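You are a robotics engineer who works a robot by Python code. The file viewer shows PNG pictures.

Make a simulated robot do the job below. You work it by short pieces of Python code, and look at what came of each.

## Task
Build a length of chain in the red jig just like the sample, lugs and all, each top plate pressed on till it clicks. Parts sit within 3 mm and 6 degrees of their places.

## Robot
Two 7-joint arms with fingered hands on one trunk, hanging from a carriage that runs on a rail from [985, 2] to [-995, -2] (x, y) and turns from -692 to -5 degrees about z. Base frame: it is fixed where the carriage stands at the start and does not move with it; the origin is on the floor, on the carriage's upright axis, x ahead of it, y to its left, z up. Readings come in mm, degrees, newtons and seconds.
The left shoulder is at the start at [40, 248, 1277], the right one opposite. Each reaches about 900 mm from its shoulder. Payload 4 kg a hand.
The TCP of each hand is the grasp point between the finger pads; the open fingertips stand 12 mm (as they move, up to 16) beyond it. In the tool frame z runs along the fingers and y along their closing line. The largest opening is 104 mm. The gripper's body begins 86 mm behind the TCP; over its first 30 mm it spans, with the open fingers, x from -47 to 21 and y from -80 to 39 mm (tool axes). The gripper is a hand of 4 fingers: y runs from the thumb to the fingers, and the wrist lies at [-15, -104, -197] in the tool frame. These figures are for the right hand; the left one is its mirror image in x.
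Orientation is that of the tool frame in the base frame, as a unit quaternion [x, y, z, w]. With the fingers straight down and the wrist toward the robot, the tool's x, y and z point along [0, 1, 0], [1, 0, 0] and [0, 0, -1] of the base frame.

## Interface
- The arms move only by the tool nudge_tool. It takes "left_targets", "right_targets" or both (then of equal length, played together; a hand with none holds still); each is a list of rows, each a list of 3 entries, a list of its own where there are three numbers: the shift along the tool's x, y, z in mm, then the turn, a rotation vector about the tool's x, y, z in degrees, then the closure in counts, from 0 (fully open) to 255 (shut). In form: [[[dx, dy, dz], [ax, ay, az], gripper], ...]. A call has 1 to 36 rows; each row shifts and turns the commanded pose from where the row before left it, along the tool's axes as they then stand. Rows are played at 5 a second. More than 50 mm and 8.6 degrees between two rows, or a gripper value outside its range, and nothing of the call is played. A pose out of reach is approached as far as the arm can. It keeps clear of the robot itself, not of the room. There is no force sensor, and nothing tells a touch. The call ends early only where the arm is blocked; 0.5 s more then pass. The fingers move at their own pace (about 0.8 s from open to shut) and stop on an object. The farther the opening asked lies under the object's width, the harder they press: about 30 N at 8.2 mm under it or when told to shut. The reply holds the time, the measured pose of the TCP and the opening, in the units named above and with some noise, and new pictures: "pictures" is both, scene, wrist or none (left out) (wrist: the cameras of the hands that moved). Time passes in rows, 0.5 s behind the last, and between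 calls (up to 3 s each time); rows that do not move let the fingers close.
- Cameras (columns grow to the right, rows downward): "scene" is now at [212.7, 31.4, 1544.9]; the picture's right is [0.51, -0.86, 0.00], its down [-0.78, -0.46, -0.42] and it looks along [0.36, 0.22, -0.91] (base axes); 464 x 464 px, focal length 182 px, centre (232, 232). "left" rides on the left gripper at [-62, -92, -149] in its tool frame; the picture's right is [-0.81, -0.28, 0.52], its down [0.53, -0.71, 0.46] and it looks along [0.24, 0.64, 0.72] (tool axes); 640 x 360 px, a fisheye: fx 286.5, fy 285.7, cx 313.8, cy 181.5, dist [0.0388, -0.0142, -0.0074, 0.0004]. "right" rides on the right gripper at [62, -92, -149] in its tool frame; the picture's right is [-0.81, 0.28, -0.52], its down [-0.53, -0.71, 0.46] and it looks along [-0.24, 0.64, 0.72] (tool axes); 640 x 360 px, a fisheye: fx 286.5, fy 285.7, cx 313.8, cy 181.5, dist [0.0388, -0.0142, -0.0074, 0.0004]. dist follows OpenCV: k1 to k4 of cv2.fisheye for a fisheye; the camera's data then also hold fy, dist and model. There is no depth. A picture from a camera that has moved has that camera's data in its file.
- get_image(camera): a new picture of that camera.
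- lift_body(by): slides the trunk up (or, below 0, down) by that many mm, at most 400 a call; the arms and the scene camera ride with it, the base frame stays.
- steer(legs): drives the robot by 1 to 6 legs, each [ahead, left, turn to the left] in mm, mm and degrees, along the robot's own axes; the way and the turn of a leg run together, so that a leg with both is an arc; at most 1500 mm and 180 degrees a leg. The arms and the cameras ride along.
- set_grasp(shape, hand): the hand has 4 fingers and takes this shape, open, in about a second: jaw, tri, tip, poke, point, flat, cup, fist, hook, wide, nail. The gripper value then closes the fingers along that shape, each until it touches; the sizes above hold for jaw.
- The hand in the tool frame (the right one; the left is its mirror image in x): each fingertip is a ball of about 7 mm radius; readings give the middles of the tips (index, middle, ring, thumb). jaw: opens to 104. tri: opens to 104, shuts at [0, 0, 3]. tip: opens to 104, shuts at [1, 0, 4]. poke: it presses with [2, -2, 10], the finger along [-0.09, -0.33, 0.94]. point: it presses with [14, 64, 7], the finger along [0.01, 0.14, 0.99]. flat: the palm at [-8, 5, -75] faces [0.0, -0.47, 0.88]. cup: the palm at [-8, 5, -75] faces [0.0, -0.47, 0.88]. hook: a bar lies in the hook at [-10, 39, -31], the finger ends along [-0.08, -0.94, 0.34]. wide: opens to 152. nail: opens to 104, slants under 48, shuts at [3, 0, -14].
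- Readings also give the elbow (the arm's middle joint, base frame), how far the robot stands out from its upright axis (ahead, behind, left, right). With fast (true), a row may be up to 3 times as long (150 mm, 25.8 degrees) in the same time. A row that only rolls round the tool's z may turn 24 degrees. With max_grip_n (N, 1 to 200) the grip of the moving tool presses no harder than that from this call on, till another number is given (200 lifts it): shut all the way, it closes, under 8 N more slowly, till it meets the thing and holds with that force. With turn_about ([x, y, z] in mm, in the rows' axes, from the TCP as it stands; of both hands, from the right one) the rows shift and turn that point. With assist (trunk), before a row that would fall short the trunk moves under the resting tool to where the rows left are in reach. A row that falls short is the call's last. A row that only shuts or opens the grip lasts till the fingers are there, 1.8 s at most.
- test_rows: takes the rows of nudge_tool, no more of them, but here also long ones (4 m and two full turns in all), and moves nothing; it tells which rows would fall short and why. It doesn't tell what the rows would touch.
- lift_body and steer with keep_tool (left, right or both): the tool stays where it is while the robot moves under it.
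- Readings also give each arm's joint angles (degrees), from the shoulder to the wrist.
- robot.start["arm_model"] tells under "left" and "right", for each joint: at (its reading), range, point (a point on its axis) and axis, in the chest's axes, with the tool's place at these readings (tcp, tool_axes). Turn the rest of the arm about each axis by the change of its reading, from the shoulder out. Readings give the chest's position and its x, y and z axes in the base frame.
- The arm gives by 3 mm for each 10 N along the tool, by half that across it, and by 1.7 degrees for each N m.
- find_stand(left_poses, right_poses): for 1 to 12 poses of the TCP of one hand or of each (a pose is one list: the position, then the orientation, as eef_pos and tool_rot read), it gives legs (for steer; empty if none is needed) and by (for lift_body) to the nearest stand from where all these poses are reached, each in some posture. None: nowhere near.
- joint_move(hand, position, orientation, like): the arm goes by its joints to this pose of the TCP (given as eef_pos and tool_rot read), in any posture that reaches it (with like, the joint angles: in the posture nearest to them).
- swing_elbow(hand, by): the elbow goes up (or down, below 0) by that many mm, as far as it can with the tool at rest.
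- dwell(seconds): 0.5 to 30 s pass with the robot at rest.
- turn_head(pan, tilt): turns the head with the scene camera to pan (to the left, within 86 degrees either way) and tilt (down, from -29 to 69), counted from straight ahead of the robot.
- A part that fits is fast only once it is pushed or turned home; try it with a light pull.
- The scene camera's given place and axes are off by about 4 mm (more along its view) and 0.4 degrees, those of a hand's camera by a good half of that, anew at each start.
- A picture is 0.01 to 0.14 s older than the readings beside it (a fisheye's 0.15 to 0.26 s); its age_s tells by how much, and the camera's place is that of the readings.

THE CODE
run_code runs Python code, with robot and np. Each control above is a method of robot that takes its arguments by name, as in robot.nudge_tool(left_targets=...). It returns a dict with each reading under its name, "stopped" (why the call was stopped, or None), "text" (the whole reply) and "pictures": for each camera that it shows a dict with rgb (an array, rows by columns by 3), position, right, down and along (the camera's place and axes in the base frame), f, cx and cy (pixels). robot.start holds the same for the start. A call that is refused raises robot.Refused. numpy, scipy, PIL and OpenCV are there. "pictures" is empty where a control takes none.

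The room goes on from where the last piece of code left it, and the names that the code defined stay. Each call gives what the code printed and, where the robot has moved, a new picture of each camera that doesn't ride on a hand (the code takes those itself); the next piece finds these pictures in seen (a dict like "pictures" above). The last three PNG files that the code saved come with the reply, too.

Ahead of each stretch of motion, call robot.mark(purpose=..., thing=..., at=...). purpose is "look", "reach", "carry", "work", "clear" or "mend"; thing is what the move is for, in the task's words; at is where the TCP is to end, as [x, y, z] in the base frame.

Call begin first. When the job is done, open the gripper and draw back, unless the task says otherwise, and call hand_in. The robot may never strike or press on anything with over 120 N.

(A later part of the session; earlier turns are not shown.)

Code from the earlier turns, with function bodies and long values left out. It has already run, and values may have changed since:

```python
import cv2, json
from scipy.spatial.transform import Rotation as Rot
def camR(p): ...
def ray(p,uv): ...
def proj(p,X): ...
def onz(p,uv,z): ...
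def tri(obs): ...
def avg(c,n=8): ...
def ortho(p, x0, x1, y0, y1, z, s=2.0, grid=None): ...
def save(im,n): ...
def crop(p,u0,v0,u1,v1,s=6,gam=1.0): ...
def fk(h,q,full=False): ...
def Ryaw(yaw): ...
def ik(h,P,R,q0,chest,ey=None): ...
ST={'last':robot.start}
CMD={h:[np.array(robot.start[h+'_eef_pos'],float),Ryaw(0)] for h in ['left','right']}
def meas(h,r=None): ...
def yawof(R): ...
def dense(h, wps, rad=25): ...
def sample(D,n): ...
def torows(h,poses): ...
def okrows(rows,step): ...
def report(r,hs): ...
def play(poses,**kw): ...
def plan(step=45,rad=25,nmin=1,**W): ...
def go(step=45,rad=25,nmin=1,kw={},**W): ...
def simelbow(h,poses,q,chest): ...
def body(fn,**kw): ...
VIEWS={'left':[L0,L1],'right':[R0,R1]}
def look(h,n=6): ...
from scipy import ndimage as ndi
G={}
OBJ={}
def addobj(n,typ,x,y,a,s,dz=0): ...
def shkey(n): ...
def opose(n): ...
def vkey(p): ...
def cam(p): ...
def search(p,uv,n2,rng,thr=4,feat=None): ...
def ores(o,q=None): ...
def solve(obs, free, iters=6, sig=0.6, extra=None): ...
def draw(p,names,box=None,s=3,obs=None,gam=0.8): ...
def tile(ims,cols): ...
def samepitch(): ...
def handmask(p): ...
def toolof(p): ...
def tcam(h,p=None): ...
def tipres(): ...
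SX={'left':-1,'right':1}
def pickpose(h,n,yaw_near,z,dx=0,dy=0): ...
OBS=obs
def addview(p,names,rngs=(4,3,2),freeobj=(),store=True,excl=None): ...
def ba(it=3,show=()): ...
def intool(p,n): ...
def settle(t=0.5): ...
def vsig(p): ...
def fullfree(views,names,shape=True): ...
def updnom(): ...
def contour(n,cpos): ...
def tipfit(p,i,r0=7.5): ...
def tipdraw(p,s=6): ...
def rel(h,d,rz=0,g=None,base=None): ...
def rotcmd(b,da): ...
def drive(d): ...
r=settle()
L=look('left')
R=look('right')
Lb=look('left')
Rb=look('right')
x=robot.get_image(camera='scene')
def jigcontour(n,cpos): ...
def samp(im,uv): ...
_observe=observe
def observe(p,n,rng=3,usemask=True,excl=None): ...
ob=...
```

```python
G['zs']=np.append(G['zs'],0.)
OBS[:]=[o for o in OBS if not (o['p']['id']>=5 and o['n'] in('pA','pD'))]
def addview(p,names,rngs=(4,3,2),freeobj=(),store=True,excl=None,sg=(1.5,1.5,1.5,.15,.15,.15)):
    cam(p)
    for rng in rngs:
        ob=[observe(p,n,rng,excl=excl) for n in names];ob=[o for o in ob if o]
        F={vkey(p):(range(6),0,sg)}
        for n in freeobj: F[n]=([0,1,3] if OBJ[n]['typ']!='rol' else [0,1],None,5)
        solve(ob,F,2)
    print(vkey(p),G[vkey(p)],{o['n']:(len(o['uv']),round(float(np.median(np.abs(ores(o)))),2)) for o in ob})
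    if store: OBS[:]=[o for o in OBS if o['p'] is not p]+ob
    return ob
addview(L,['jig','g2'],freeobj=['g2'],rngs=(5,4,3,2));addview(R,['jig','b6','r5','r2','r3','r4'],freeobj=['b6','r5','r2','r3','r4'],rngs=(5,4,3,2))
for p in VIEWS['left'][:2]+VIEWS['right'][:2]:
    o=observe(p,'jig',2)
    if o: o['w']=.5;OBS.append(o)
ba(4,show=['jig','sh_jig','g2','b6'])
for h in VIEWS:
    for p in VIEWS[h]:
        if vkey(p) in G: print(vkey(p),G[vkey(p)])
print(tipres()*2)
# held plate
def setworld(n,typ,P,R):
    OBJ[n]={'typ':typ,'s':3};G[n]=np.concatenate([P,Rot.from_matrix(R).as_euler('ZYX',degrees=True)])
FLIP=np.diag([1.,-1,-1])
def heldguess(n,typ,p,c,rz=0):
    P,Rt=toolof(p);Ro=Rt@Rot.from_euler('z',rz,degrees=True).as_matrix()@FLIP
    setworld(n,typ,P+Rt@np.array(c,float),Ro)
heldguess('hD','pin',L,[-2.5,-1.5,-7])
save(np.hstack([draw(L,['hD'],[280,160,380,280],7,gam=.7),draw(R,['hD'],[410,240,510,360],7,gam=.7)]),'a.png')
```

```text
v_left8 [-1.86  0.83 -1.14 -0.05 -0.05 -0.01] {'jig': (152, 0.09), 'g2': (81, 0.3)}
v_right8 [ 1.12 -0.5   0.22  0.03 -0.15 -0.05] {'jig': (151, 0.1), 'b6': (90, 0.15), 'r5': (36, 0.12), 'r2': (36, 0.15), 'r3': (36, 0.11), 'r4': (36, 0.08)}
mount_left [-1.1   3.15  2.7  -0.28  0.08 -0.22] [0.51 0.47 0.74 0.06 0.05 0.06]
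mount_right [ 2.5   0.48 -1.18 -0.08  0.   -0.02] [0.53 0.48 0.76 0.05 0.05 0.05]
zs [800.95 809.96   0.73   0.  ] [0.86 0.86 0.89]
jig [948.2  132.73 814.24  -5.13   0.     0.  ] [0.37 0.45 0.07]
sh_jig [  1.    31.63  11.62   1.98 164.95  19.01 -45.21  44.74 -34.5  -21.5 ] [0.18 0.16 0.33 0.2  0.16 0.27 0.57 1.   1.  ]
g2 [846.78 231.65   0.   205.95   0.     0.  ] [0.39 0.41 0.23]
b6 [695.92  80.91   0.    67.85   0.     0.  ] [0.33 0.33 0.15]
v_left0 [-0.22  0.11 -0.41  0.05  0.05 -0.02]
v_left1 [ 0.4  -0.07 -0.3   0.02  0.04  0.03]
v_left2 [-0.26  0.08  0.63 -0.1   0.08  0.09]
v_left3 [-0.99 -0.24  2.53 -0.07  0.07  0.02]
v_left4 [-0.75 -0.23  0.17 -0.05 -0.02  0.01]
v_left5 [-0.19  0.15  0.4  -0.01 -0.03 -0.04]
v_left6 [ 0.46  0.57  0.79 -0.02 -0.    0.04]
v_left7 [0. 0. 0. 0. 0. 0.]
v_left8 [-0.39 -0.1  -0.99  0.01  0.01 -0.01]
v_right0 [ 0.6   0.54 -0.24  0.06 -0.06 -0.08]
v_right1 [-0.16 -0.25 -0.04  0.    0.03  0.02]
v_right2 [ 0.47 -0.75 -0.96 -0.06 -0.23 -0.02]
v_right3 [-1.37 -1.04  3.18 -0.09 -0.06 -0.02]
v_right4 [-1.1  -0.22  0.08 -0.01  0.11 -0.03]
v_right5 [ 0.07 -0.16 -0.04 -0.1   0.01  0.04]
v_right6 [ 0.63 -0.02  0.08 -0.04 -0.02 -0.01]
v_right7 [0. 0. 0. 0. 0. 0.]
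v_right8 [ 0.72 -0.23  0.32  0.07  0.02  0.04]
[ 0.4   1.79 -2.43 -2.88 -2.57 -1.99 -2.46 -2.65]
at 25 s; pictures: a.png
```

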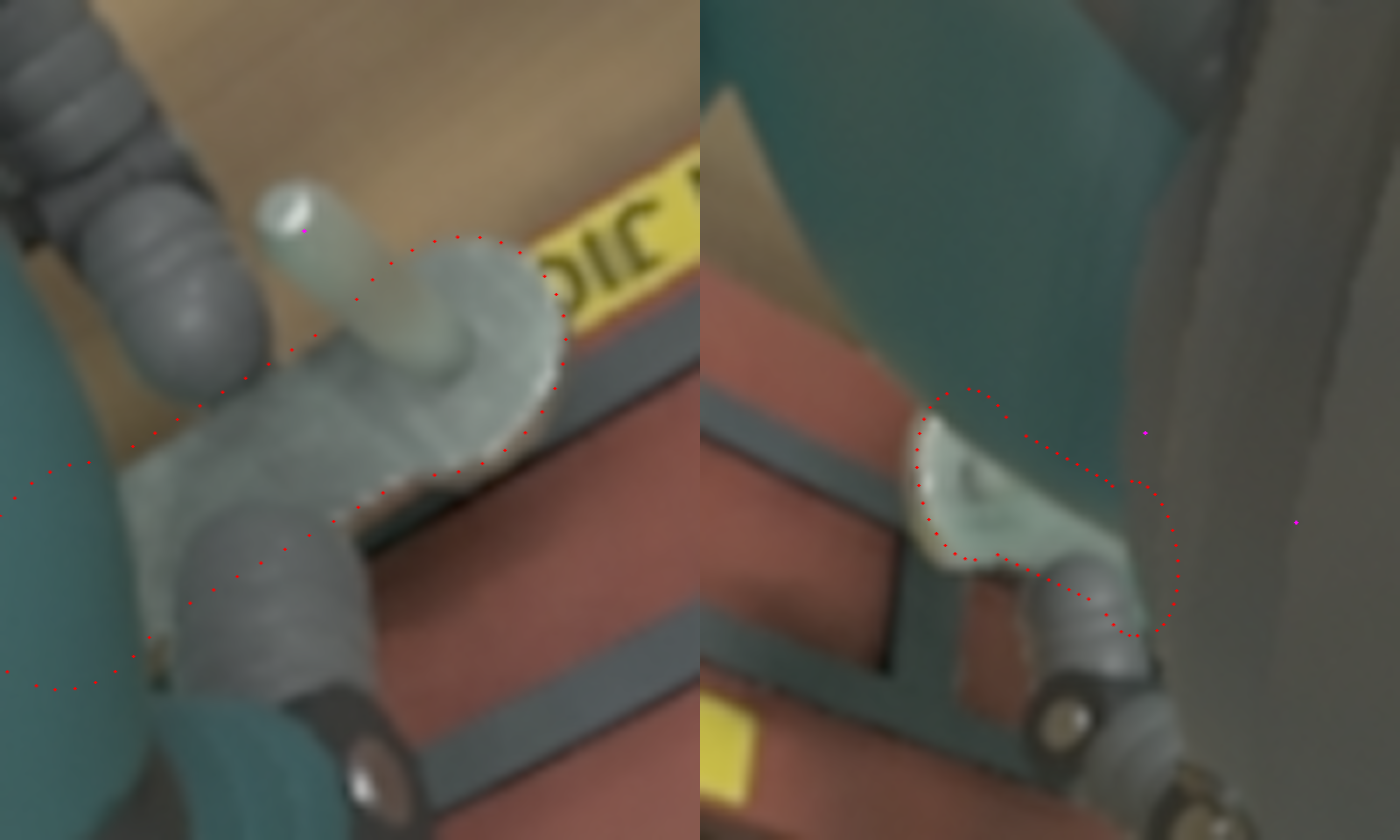

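```python
def segd(u,a,b):
    a=np.array(a,float);b=np.array(b,float);t=np.clip(((u-a)@(b-a))/max((b-a)@(b-a),1e-9),0,1);return np.linalg.norm(u-a-t[:,None]*(b-a),axis=1)
def handexcl(p,h=None,n=None,m=2.5):
    # hides what the fingers of hand h cover in picture p
    q=cam(p);h=h or p['h'];own=h==p['h']
    if own: P,Rt=toolof(p)
    else: P,Rt=meas(h,p['rd'])
    tips=np.array(p['rd'][h+'_fingertips'])
    caps=[(tips[0],tips[0]+[-SX[h]*2,35,-14],7.5),(tips[3],tips[3]+[0,-22,-8],8.3)]
    if not own: caps+=[(tips[1],tips[1]+[0,20,20],8),(tips[2],tips[2]+[0,20,20],8),(tips[3]+[0,-22,-8],tips[3]+[0,-25,-45],10),(tips[0]+[0,38,-14],tips[0]+[0,35,-60],9),(tips[1]+[0,20,20],tips[0]+[-SX[h]*15,40,-14],9)]
    caps=[(P+Rt@a,P+Rt@b,r) for a,b,r in caps]
    if n is not None and OBJ[n]['typ']=='pin':
        C,Ro=opose(n);caps+=[(C+Ro@[s*20,0,2],C+Ro@[s*20,0,25],3.2) for s in(-1,1)]
    core=np.zeros((360,640),np.uint8);poly=np.array([[640,130],[460,128],[400,105],[368,125],[362,165],[345,186],[336,205],[331,228],[327,258],[300,262],[290,300],[350,315],[410,270],[470,315],[480,360],[640,360]],float)
    if p['h']=='left': poly[:,0]=np.maximum(629-poly[:,0],0);poly[:,1]-=1
    cv2.fillPoly(core,[poly.astype(np.int32)],1);core=ndi.binary_dilation(core>0,iterations=2)
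    def ex(X,uv,T):
        e=core[np.clip(uv[:,1].round().astype(int),0,359),np.clip(uv[:,0].round().astype(int),0,639)]
        for a,b,r in caps: e=e|(segd(uv,proj(q,a),proj(q,b))<r*286/np.linalg.norm(a-q['position'])+m)
        return e
    return ex
def fitheld(n,h,views,pts=(),zs=1.0,ts=3.,rngs=(4,3,2,2),ex2=None):
    z0=G[n][2];ob=[];t0=G[n][4:6].copy()
    def extra():
        C,Ro=opose(n);return np.concatenate([(proj(cam(p),C+Ro@np.array(X,float))-np.array(u))/s for p,X,u,s in pts]+[np.zeros(1)])
    for rng in rngs:
        ob=[]
        for p in views:
            e1=handexcl(p,h,n);e=e1 if ex2 is None else (lambda X,uv,T,e1=e1,p=p:e1(X,uv,T)|ex2(p,X,uv,T))
            o=observe(p,n,rng,False,e)
            if o: ob.append(o)
        sd=solve(ob,{n:(range(6),[G[n][0],G[n][1],z0,G[n][3],t0[0],t0[1]],[10,10,zs,10,ts,ts])},3,extra=extra,sig=.8)
    print(n,G[n],'sd',sd[n],[(len(o['uv']),round(float(np.median(np.abs(ores(o)))),2)) for o in ob],'in tool',intool([p for p in views if p['h']==h][0],n))
    return ob
ob=fitheld('hD','left',[L,R],[(L,[-20,0,26],(320.6,188.8),.7)],zs=1.5)
save(np.hstack([draw(L,['hD'],[280,160,380,280],7,ob,gam=.7),draw(R,['hD'],[410,240,510,360],7,ob,gam=.7)]),'a.png')
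def jigpt(x,y=0,z=0): C,Rj=opose('jig');return C+Rj@np.array([x,y,z],float)
print(jigpt(40),G['jig'][3])
```

```text
hD [997.22 128.73 857.09  -0.85  -0.26   5.73] sd [0.31 0.53 0.63 1.47 1.07 1.17] [(23, 0.22), (15, 0.41)] in tool (array([-1.98, -2.56, -6.74]), np.float64(-4.110772414672951))
[988.04 129.15 814.97] -5.127454818884095
at 25 s; pictures: a.png
```

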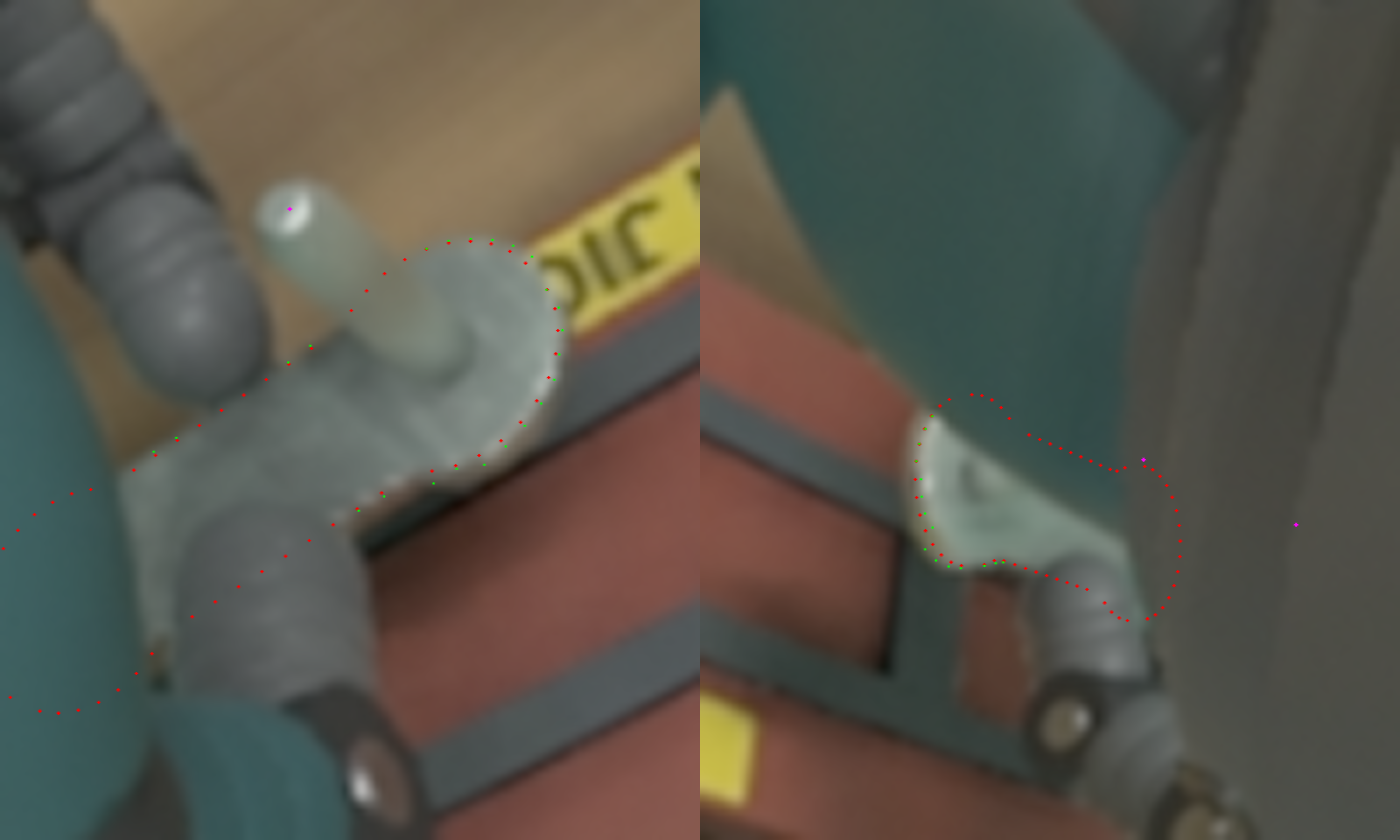

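```python
def shifted(h,n,P,yaw,dz=0,tilt=None):
    C,Ro=opose(n);da=(yaw-G[n][3]+90)%180-90;Rz=Rot.from_euler('z',da,degrees=True).as_matrix()
    if tilt is not None: Rz=Rz@Rot.from_rotvec(np.radians(Ro@np.array([-tilt[0],-tilt[1],0]))).as_matrix()
    p,R=CMD[h];return np.array(P,float)+[0,0,dz]+Rz@(p-C),Rz@R
def keep(n,p):  # store the in-hand pose
    P,Rt=toolof(p);C,Ro=opose(n);OBJ[n]['tool']=(Rt.T@(C-P),Rt.T@Ro)
def follow(n,p):
    P,Rt=toolof(p);c,Ro=OBJ[n]['tool'];t=OBJ[n]['tool'];setworld(n,OBJ[n]['typ'],P+Rt@c,Rt@Ro);OBJ[n]['tool']=t
keep('hD',L)
robot.mark(purpose='carry',thing='pin plate',at=[989,128,809])
P,Rr=shifted('left','hD',jigpt(40),G['jig'][3],5.5,tilt=(3,0))
r=go(step=15,left=[(P+[0,0,8],Rr,255),(P,Rr,255)])
r=settle();print(r['left_fingertips'])
L=look('left');R=look('right')
addview(L,['jig']);addview(R,['jig'])
follow('hD',L)
save(np.hstack([draw(L,['hD','jig'],[280,160,380,280],7,gam=.7),draw(R,['hD','jig'],[380,240,480,360],7,gam=.7)]),'a.png')
```

```text
left t 25.9 pos [988.9 126.7 813.1] err [ 0.17 -1.3  -0.33] yaw -99.2 rerr [ 0.25  0.06 -0.1 ] gap 11.4 elb [706.1, 364.7, 1096.1] q [31.3, 24.0, -44.5, 66.6, 79.1, -71.0, -85.0]
left t 26.4 pos [988.7 126.6 812.9] err [-0.03 -1.4  -0.53] yaw -99.2 rerr [ 0.25  0.06 -0.1 ] gap 11.4 elb [706.1, 364.7, 1096.1] q [31.2, 24.0, -44.6, 66.6, 79.1, -70.9, -85.0]
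right t 26.4 pos [840.  143.6 850.1] err [2.  0.6 0.1] yaw 85.0 rerr [-0.23 -0.1  -0.24] gap 0.0 elb [708.3, -285.2, 1073.6] q [30.8, 12.2, -72.4, 91.2, 43.8, -54.6, -18.7]
[[-2.7, 11.8, -12.6], [8.8, -2.5, -57.1], [24.7, -4.6, -64.5], [-2.1, -15.3, -14.1]]
v_left9 [-1.15 -1.16 -0.25 -0.06  0.04  0.02] {'jig': (179, 0.07)}
v_right9 [ 0.51 -0.02  0.42 -0.01 -0.02  0.01] {'jig': (89, 0.07)}
at 26 s; pictures: scene, a.png
```

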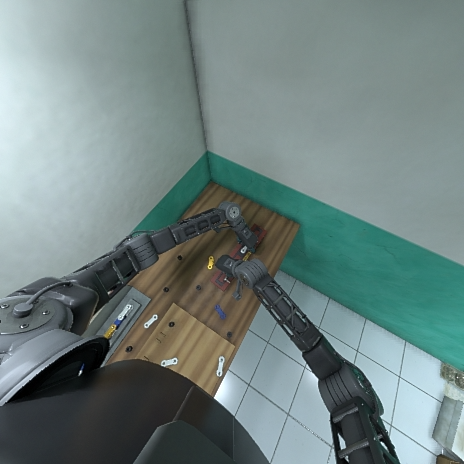

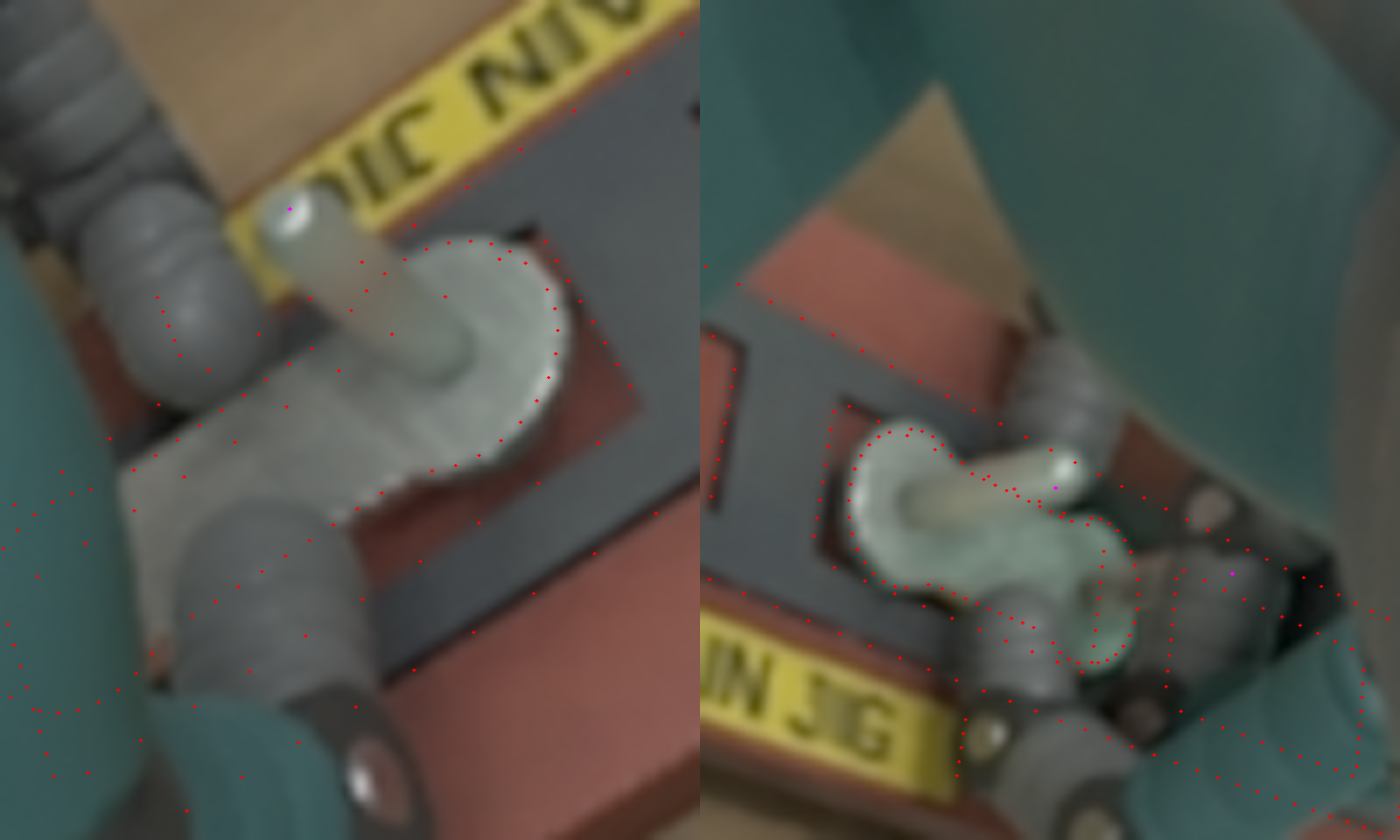

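```python
def injig(n):
    C,Rj=opose('jig');P,Ro=opose(n);return Rj.T@(P-C),(G[n][3]-G['jig'][3]+90)%180-90,G[n][4:6]
ob=fitheld('hD','left',[L,R],[(L,[-20,0,26],(320.6,188.8),.6),(R,[-20,0,26],(432.4,306.4),.6)],zs=2,ts=5)
print(injig('hD'))
save(np.hstack([draw(L,['hD'],[280,160,380,280],7,ob,gam=.7),draw(R,['hD'],[380,240,480,360],7,ob,gam=.7)]),'a.png')
```

```text
hD [987.44 127.76 820.87  -7.57   0.94   2.13] sd [0.22 0.21 0.26 0.72 0.57 0.89] [(22, 0.19), (31, 0.39)] in tool (array([-2.79, -2.59, -7.45]), np.float64(-1.7572598115097975))
(array([39.53, -1.44,  5.9 ]), np.float64(-2.445468507141655), array([0.94, 2.13]))
at 26 s; pictures: a.png
```

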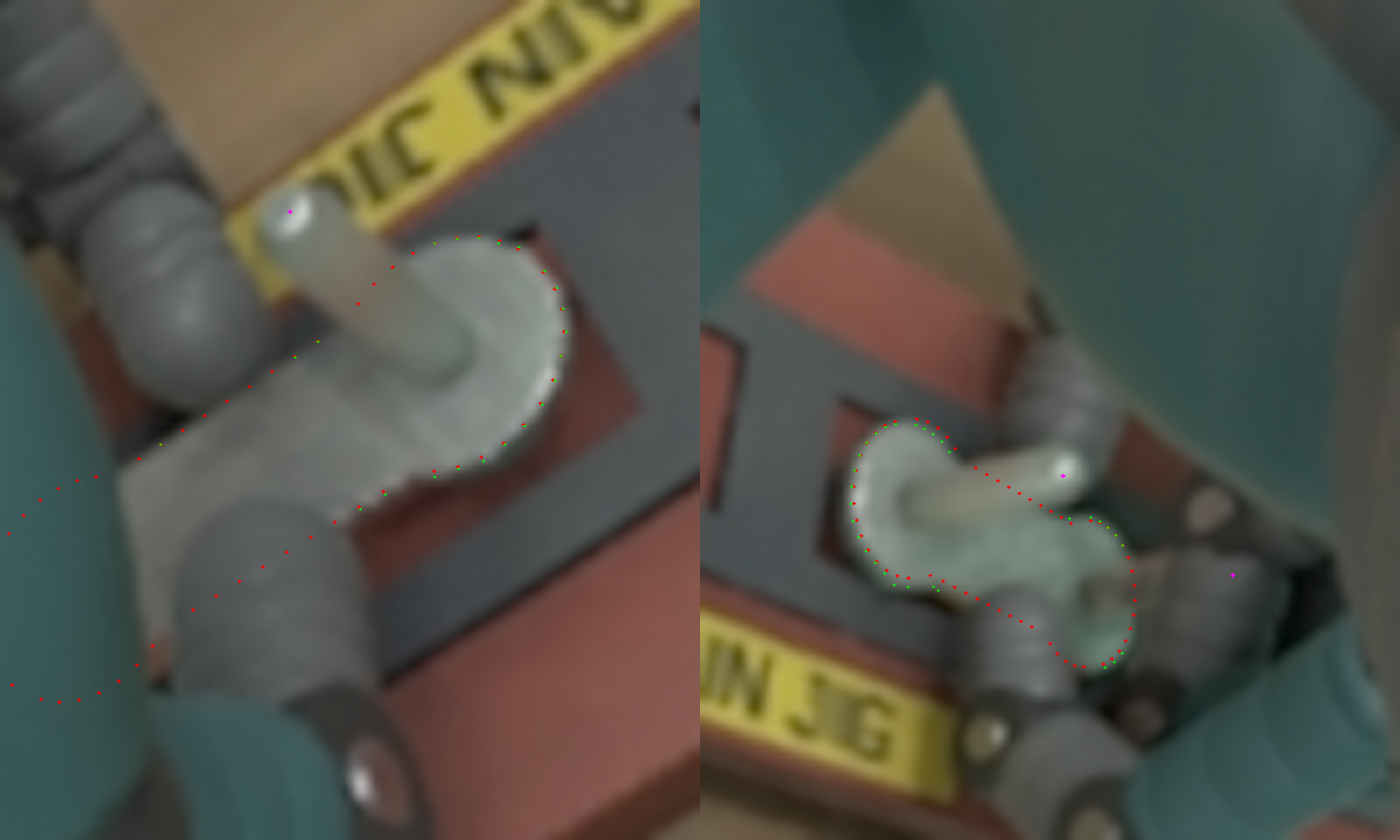

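```python
keep('hD',L)
P,Rr=shifted('left','hD',jigpt(40),G['jig'][3]-0.3,0.8)
r=play({'left':[(P+[0,0,3],Rr,255),(P,Rr,255)]})
r=settle();print(r['left_fingertips'])
L=look('left');R=look('right')
addview(L,['jig']);addview(R,['jig'])
follow('hD',L)
ob=fitheld('hD','left',[L,R],zs=2,ts=2);print(injig('hD'))
save(np.hstack([draw(L,['hD'],[280,160,380,280],7,ob,gam=.7),draw(R,['hD'],[380,240,480,360],7,ob,gam=.7)]),'a.png')
```

```text
left t 27.1 pos [990.4 128.3 810.3] err [ 1.08 -1.14  1.97] yaw -97.1 rerr [ 0.14  0.01 -0.17] gap 11.7 elb [702.3, 364.0, 1096.4] q [30.6, 24.3, -44.1, 66.8, 78.9, -69.6, -83.8]
left t 27.6 pos [990.4 128.3 810.3] err [ 1.08 -1.14  1.97] yaw -97.1 rerr [ 0.14  0.01 -0.17] gap 11.8 elb [702.3, 364.0, 1096.4] q [30.5, 24.3, -44.1, 66.9, 78.8, -69.6, -83.8]
right t 27.6 pos [840.  143.5 850. ] err [2.  0.5 0. ] yaw 85.0 rerr [-0.23 -0.1  -0.24] gap 0.0 elb [708.3, -285.2, 1073.6] q [30.7, 12.2, -72.4, 91.2, 43.7, -54.6, -18.7]
[[-2.7, 11.8, -12.6], [8.8, -2.5, -57.1], [24.7, -4.6, -64.5], [-2.1, -15.3, -14.1]]
v_left10 [ 0.15 -0.06  0.11 -0.02  0.01  0.08] {'jig': (172, 0.09)}
v_right10 [ 0.57  0.02  0.59 -0.01 -0.   -0.02] {'jig': (89, 0.06)}
hD [988.62 129.17 817.57  -4.7    0.63   1.32] sd [0.23 0.19 0.27 0.64 0.7  1.51] [(21, 0.13), (32, 0.22)] in tool (array([-2.35, -2.05, -7.21]), np.float64(-2.560304758187243))
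(array([40.57,  0.07,  2.59]), np.float64(0.425356005351361), array([0.63, 1.32]))
at 28 s; pictures: scene, a.png
```

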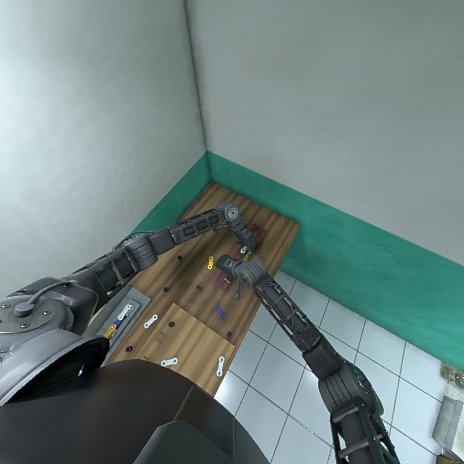

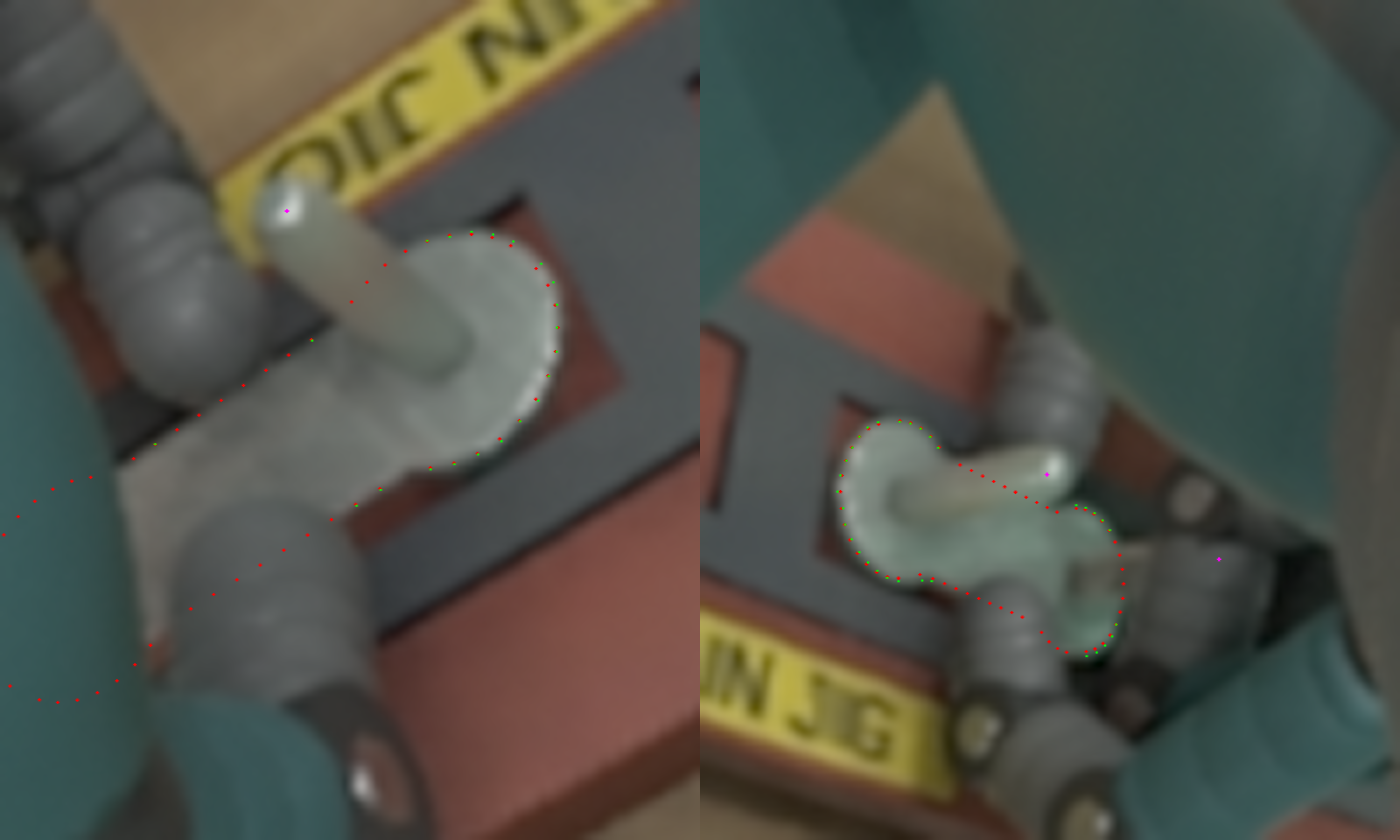

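```python
robot.mark(purpose='clear',thing='pin plate',at=[989,129,840])
P,Rr=CMD['left'];P=P+[-0.4,0,1.7]
r=play({'left':[(P,Rr,255),(P,Rr,205),(P,Rr,205),(P+[0,0,6],Rr,205),(P+[0,0,20],Rr,205),(P+[0,0,36],Rr,205)]})
r=settle();print(r['left_fingertips'])
L=look('left');R=look('right')
addview(L,['jig']);addview(R,['jig'])
setworld('P3','pin',jigpt(40),opose('jig')[1])
save(np.hstack([draw(L,['P3'],[290,200,390,320],7,gam=.7),draw(R,['P3'],[360,240,460,360],7,gam=.7)]),'a.png')
```

```text
left t 29.9 pos [988.7 126.9 845.6] err [-0.22 -2.54 -0.43] yaw -97.1 rerr [ 0.25  0.01 -0.17] gap 21.4 elb [703.0, 377.9, 1101.6] q [30.6, 27.0, -43.3, 74.1, 78.6, -72.1, -78.5]
left t 30.4 pos [988.8 126.8 845.6] err [-0.12 -2.64 -0.43] yaw -97.1 rerr [ 0.14  0.01 -0.17] gap 21.4 elb [703.0, 377.9, 1101.6] q [30.6, 27.0, -43.3, 74.0, 78.7, -72.1, -78.6]
right t 30.4 pos [840.  143.6 850.2] err [2.  0.6 0.2] yaw 85.0 rerr [-0.23 -0.1  -0.24] gap 0.0 elb [708.3, -285.2, 1073.6] q [30.8, 12.2, -72.4, 91.2, 43.7, -54.6, -18.7]
[[-2.3, 17.8, -13.7], [9.3, -3.9, -48.1], [24.9, -6.7, -55.8], [-1.9, -18.2, -14.8]]
v_left11 [ 0.24 -0.88 -0.95 -0.02  0.03  0.1 ] {'jig': (158, 0.08)}
v_right11 [ 0.66  0.04  0.43 -0.01 -0.   -0.  ] {'jig': (109, 0.06)}
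at 30 s; pictures: scene, a.png
```

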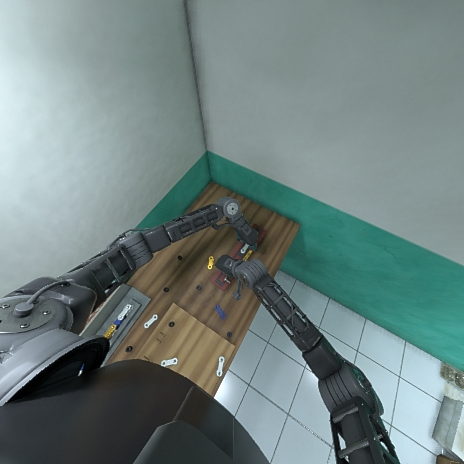

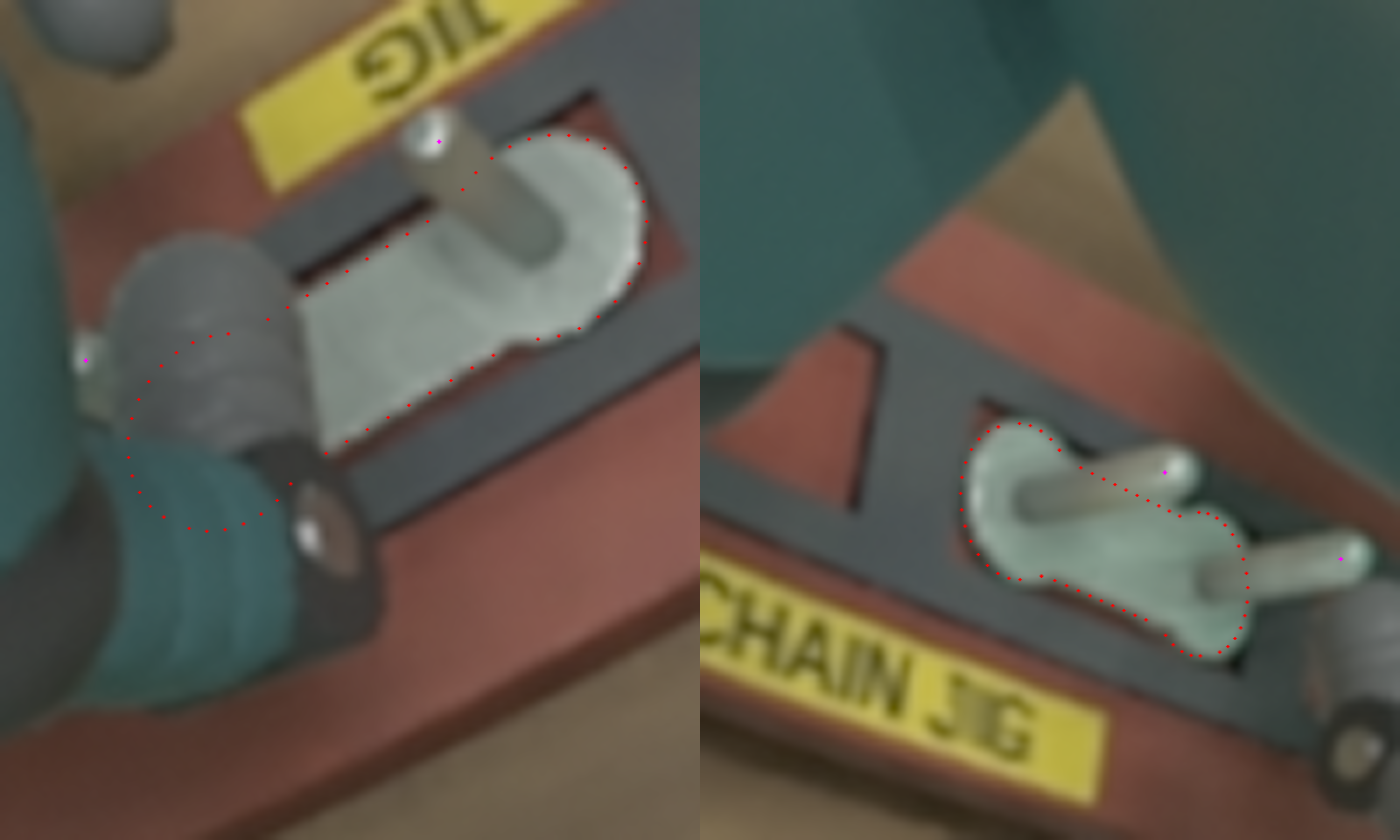

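```python
def cpt(u,v,u0,v0,s): return np.array([u/s+u0-.5,v/s+v0-.5])
ob=[observe(p,'P3',2,False,handexcl(p,p['h'],'P3')) for p in(L,R)]
pts=[(L,-20,cpt(427,135,290,200,7)),(R,-20,cpt(478,466,360,240,7)),(R,20,cpt(654,552,360,240,7))]
def ex(): C,Ro=opose('P3');return np.concatenate([(proj(cam(p),C+Ro@[x,0,G['sh_pin'][6]])-u)/.5 for p,x,u in pts])
solve(ob,{'P3':([0,1,3],None,3),'sh_pin':([6],None,3)},3,extra=ex);print(injig('P3'),G['sh_pin'],ex())
C,Rj=opose('jig');tj=lambda X:Rj.T@(X-C)
R8=VIEWS['right'][8];L8=VIEWS['left'][8]
X,e=tri([(cam(R8),cpt(748,880,170,160,6)),(cam(L8),cpt(188,295,440,50,5))]);print(tj(X),e)
a=onz(cam(R8),cpt(435,730,170,160,6),X[2]);print(tj(a))
Ro=Rj@Rot.from_euler('ZYX',[0,0,105],degrees=True).as_matrix()
setworld('fA','pin',(X+a)/2-Ro@[0,0,26.5],Ro);print(injig('fA'))
save(np.hstack([draw(R,['fA'],[220,215,330,325],7,gam=.7),draw(L,['fA'],[450,60,560,170],7,gam=.7)]),'a.png')
```

```text
(array([40.47,  0.14,  0.  ]), np.float64(0.8507826889622407), array([0., 0.])) [ 1.   40.   10.51  8.09  3.    2.5  27.82] [-0.46  0.08  0.15  1.84 -0.01  0.84]
[-90.23 -38.1    6.13] [0.4, 0.4]
[-130.9   -38.47    6.13]
(array([-110.57,  -12.69,   12.99]), np.float64(0.0), array([  0., 105.]))
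at 30 s; pictures: a.png
```

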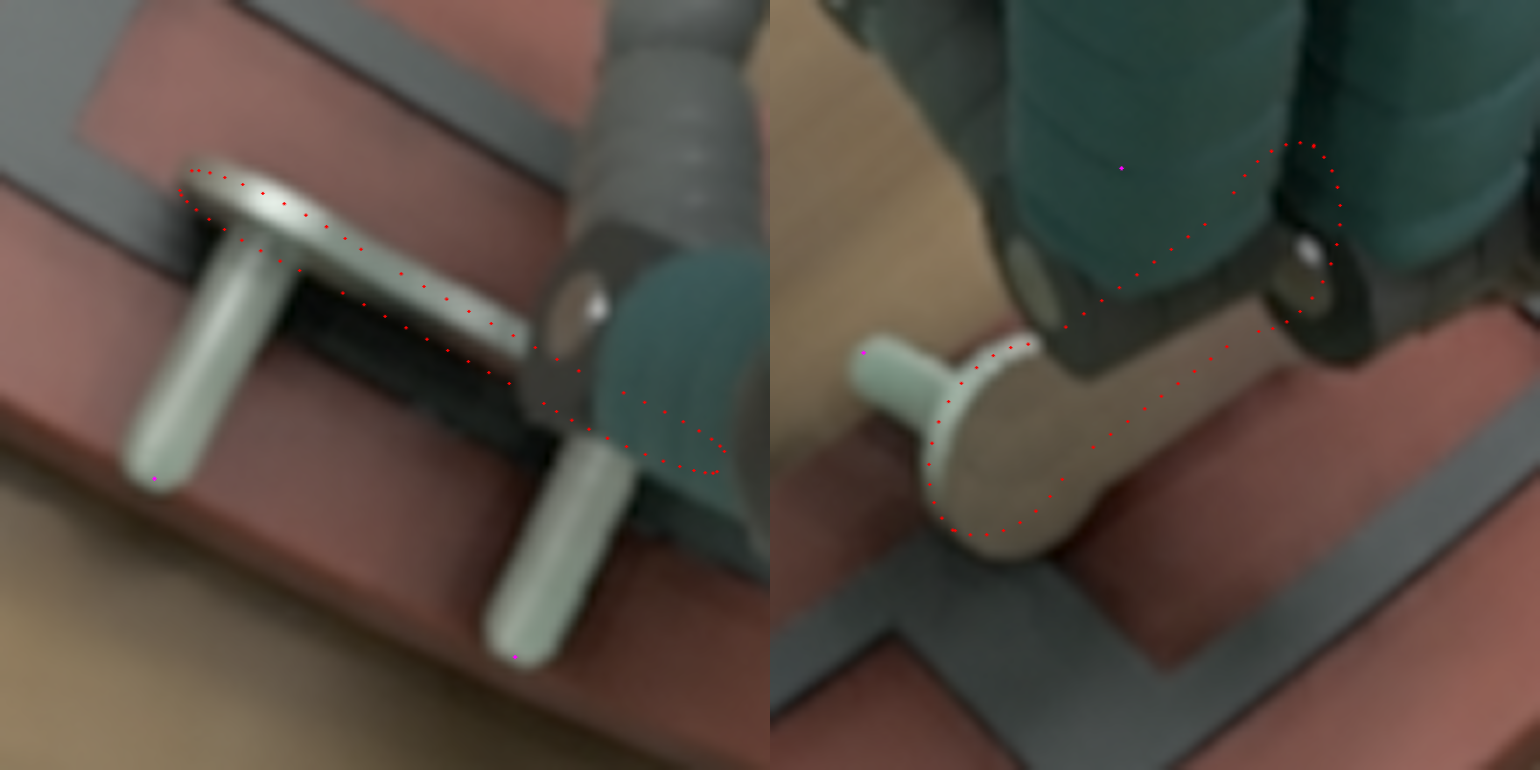

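```python
# outline points of the underside disc (+x end) in the left view, and of the top edge in the right view
ptsL=[cpt(u-770,v,450,60,7) for u,v in[(946,470),(958,520),(1000,558),(1060,535),(1098,495),(965,415),(1010,370)]]
ptsR=[cpt(u,v,220,215,7) for u,v in[(205,160),(250,165),(300,190),(400,255),(500,312)]]
def ex():
    C,Ro=opose('fA');e=[];a=np.radians(np.arange(0,360,1.));ci=np.stack([10.5*np.cos(a),10.5*np.sin(a),0*a],1)
    u=proj(cam(L),C+(ci+[20,0,0])@Ro.T)
    for p in ptsL: e.append(np.linalg.norm(u-p,axis=1).min()/.5)
    o=np.vstack([(ci+[-20,0,0])[ci[:,1]>0],np.stack([np.arange(-13,13,.2),np.full(130,8.1),np.zeros(130)],1)]);u=proj(cam(R),C+o@Ro.T)
    for p in ptsR: e.append(np.linalg.norm(u-p,axis=1).min()/.5)
    for p,x,uv in[(R,-20,cpt(158,470,220,215,7)),(R,20,cpt(520,645,220,215,7)),(L,20,cpt(878-770,362,450,60,7))]: e+=list((proj(cam(p),C+Ro@[x,0,25.5])-uv)/1.)
    return np.array(e)
for i in range(4): solve([],{'fA':(range(6),None,2)},3,extra=ex)
print(injig('fA'),ex());Cf,Rf=opose('fA')
for q_ in([20,-10.5,1.2],[-20,-10.5,1.2],[0,8.1,2.5],[20,0,26],[-20,0,26]): print(q_,tj(Cf+Rf@q_))
save(np.hstack([draw(R,['fA'],[220,215,330,325],7,gam=.7),draw(L,['fA'],[450,60,560,170],7,gam=.7)]),'a.png')
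```

```text
(array([-111.25,  -12.27,   13.26]), np.float64(1.5752965626614355), array([  4.87, 103.74])) [ 0.73  1.22  0.87  0.78  1.97  0.89  0.39  0.86  1.29  0.67  0.29  0.21  1.59 -2.46 -0.21 -2.56  1.07  0.62]
[20, -10.5, 1.2] [-92.26 -10.41   1.11]
[-20, -10.5, 1.2] [-132.1   -11.51    4.51]
[0, 8.1, 2.5] [-110.52  -16.6    20.5 ]
[20, 0, 26] [-91.16 -36.98   5.41]
[-20, 0, 26] [-131.    -38.07    8.8 ]
at 30 s; pictures: a.png
```

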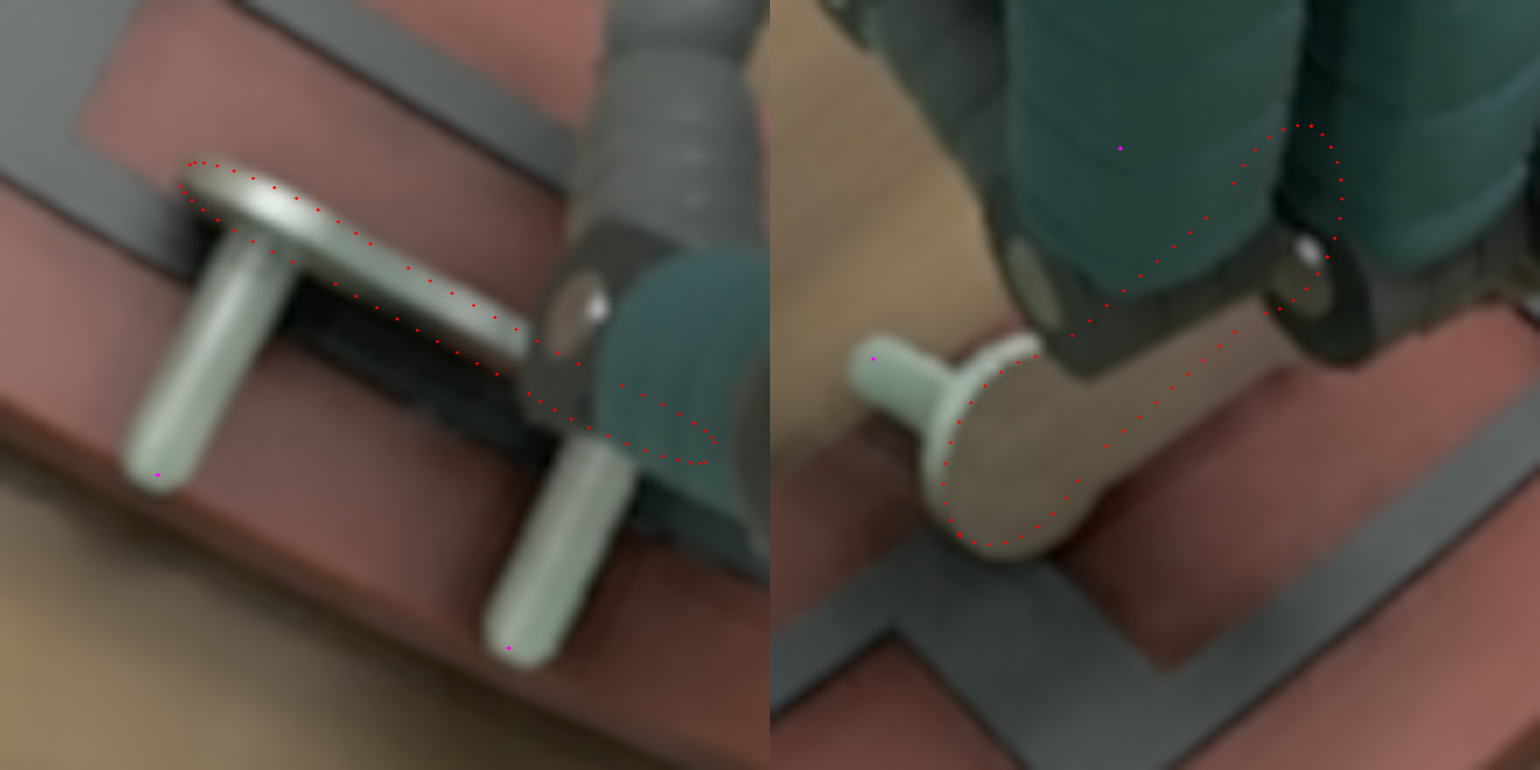

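```python
def herr(h):  # where the hand really is, against its command, from the last view
    p=VIEWS[h][-1];return toolof(p)[0]-p['cmd'][0]
Rr=Ryaw(G['jig'][3]+90);e=herr('right');print(e)
th=np.array([2.5,-22,-14.8])
def thumbat(x,y,z): return (jigpt(x,y,z)-Rr@th-e,Rr,190)
robot.mark(purpose='mend',thing='fallen pin plate',at=[float(v) for v in thumbat(-111.3,-3,19)[0]])
r=go(step=12,rad=6,right=[thumbat(-111.3,-31,44),thumbat(-111.3,-30,23.5)])
r=play({'right':[thumbat(-111.3,y,z) for y,z in[(-26,23),(-23,23),(-20,23),(-17,22.7),(-14,22)]]})
r=settle();print(r['right_fingertips'])
L=look('left');R=look('right')
addview(R,['jig'])
print(tj(toolof(R)[0]+toolof(R)[1]@np.array(r['right_fingertips'][3])))
save(np.hstack([crop(R,250,170,360,290,7,.7),crop(L,450,60,560,180,7,.7)]),'a.png')
```

```text
[ 0.01  1.27 -0.17]
right t 31.4 pos [839.5 132.  823.7] err [ 0.39 -1.21 -0.14] yaw 85.0 rerr [-0.23 -0.1   0.08] gap 26.1 elb [700.3, -288.8, 1070.2] q [29.5, 13.1, -72.9, 88.4, 44.7, -51.2, -21.6]
right t 32.8 pos [840.  148.3 821.9] err [-0.54 -0.84 -0.44] yaw 85.0 rerr [-0.23 -0.1   0.08] gap 26.2 elb [701.7, -275.6, 1070.6] q [29.7, 10.5, -73.2, 86.0, 43.8, -51.1, -21.1]
left t 33.4 pos [988.8 126.8 845.5] err [-0.12 -2.64 -0.53] yaw -97.1 rerr [ 0.14  0.01 -0.17] gap 21.4 elb [703.0, 377.9, 1101.6] q [30.6, 27.0, -43.3, 74.0, 78.7, -72.1, -78.6]
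right t 33.4 pos [840.1 148.5 821.9] err [-0.44 -0.64 -0.44] yaw 85.0 rerr [-0.23 -0.1   0.08] gap 26.2 elb [701.7, -275.6, 1070.6] q [29.7, 10.5, -73.2, 86.0, 43.8, -51.1, -21.1]
[[2.2, 19.9, -13.7], [-8.1, -3.1, -47.7], [-24.6, -6.1, -54.6], [2.0, -21.5, -16.1]]
v_right12 [ 0.28  0.37 -0.49 -0.05  0.02  0.08] {'jig': (116, 0.1)}
[-112.72  -15.43   23.25]
at 33 s; pictures: scene, a.png
```

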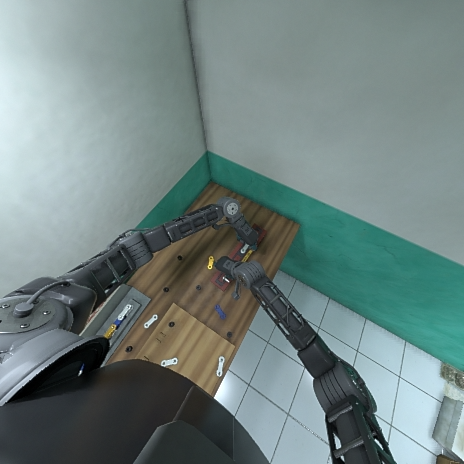

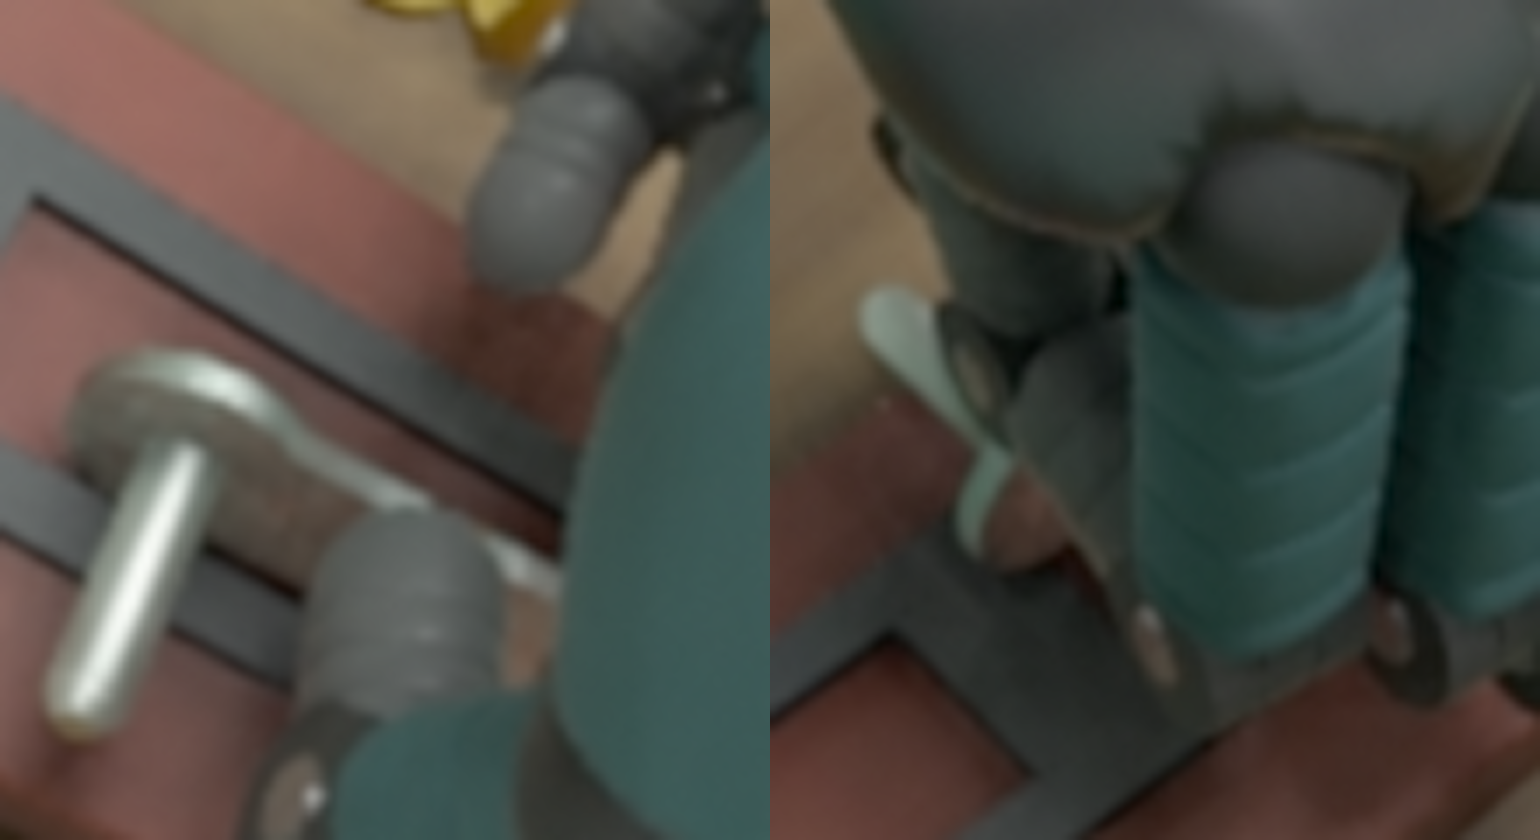

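```python
r=play({'right':[thumbat(-111.0,y,z) for y,z in[(-11,20.5),(-8.5,19),(-6,17.8),(-4,16.8),(-2,16)]]})
r=settle();print(r['right_fingertips'])
L=look('left');R=look('right')
addview(R,['jig'])
print(tj(toolof(R)[0]+toolof(R)[1]@np.array(r['right_fingertips'][3])))
save(np.hstack([crop(R,250,170,360,290,7,.7),crop(L,450,60,560,180,7,.7)]),'a.png')
```

```text
right t 34.9 pos [840.3 160.2 815. ] err [-1.61 -0.87 -1.34] yaw 85.0 rerr [-0.23 -0.1   0.08] gap 26.2 elb [703.9, -260.9, 1070.8] q [29.9, 8.2, -73.5, 82.8, 43.7, -50.2, -21.6]
left t 35.4 pos [988.8 126.7 845.5] err [-0.12 -2.74 -0.53] yaw -97.1 rerr [ 0.14  0.01 -0.17] gap 21.4 elb [703.0, 377.9, 1101.6] q [30.6, 27.0, -43.3, 74.0, 78.7, -72.1, -78.6]
right t 35.4 pos [840.6 159.9 815. ] err [-1.31 -1.17 -1.34] yaw 85.0 rerr [-0.23 -0.1   0.08] gap 26.2 elb [703.9, -260.9, 1070.8] q [29.9, 8.3, -73.5, 82.9, 43.7, -50.2, -21.7]
[[2.2, 19.9, -13.7], [-8.1, -3.1, -47.7], [-24.6, -6.1, -54.6], [2.0, -21.5, -16.1]]
v_right13 [ 0.03  0.   -0.89 -0.03  0.09  0.06] {'jig': (111, 0.08)}
[-112.01   -3.61   16.75]
at 35 s; pictures: scene, a.png
```

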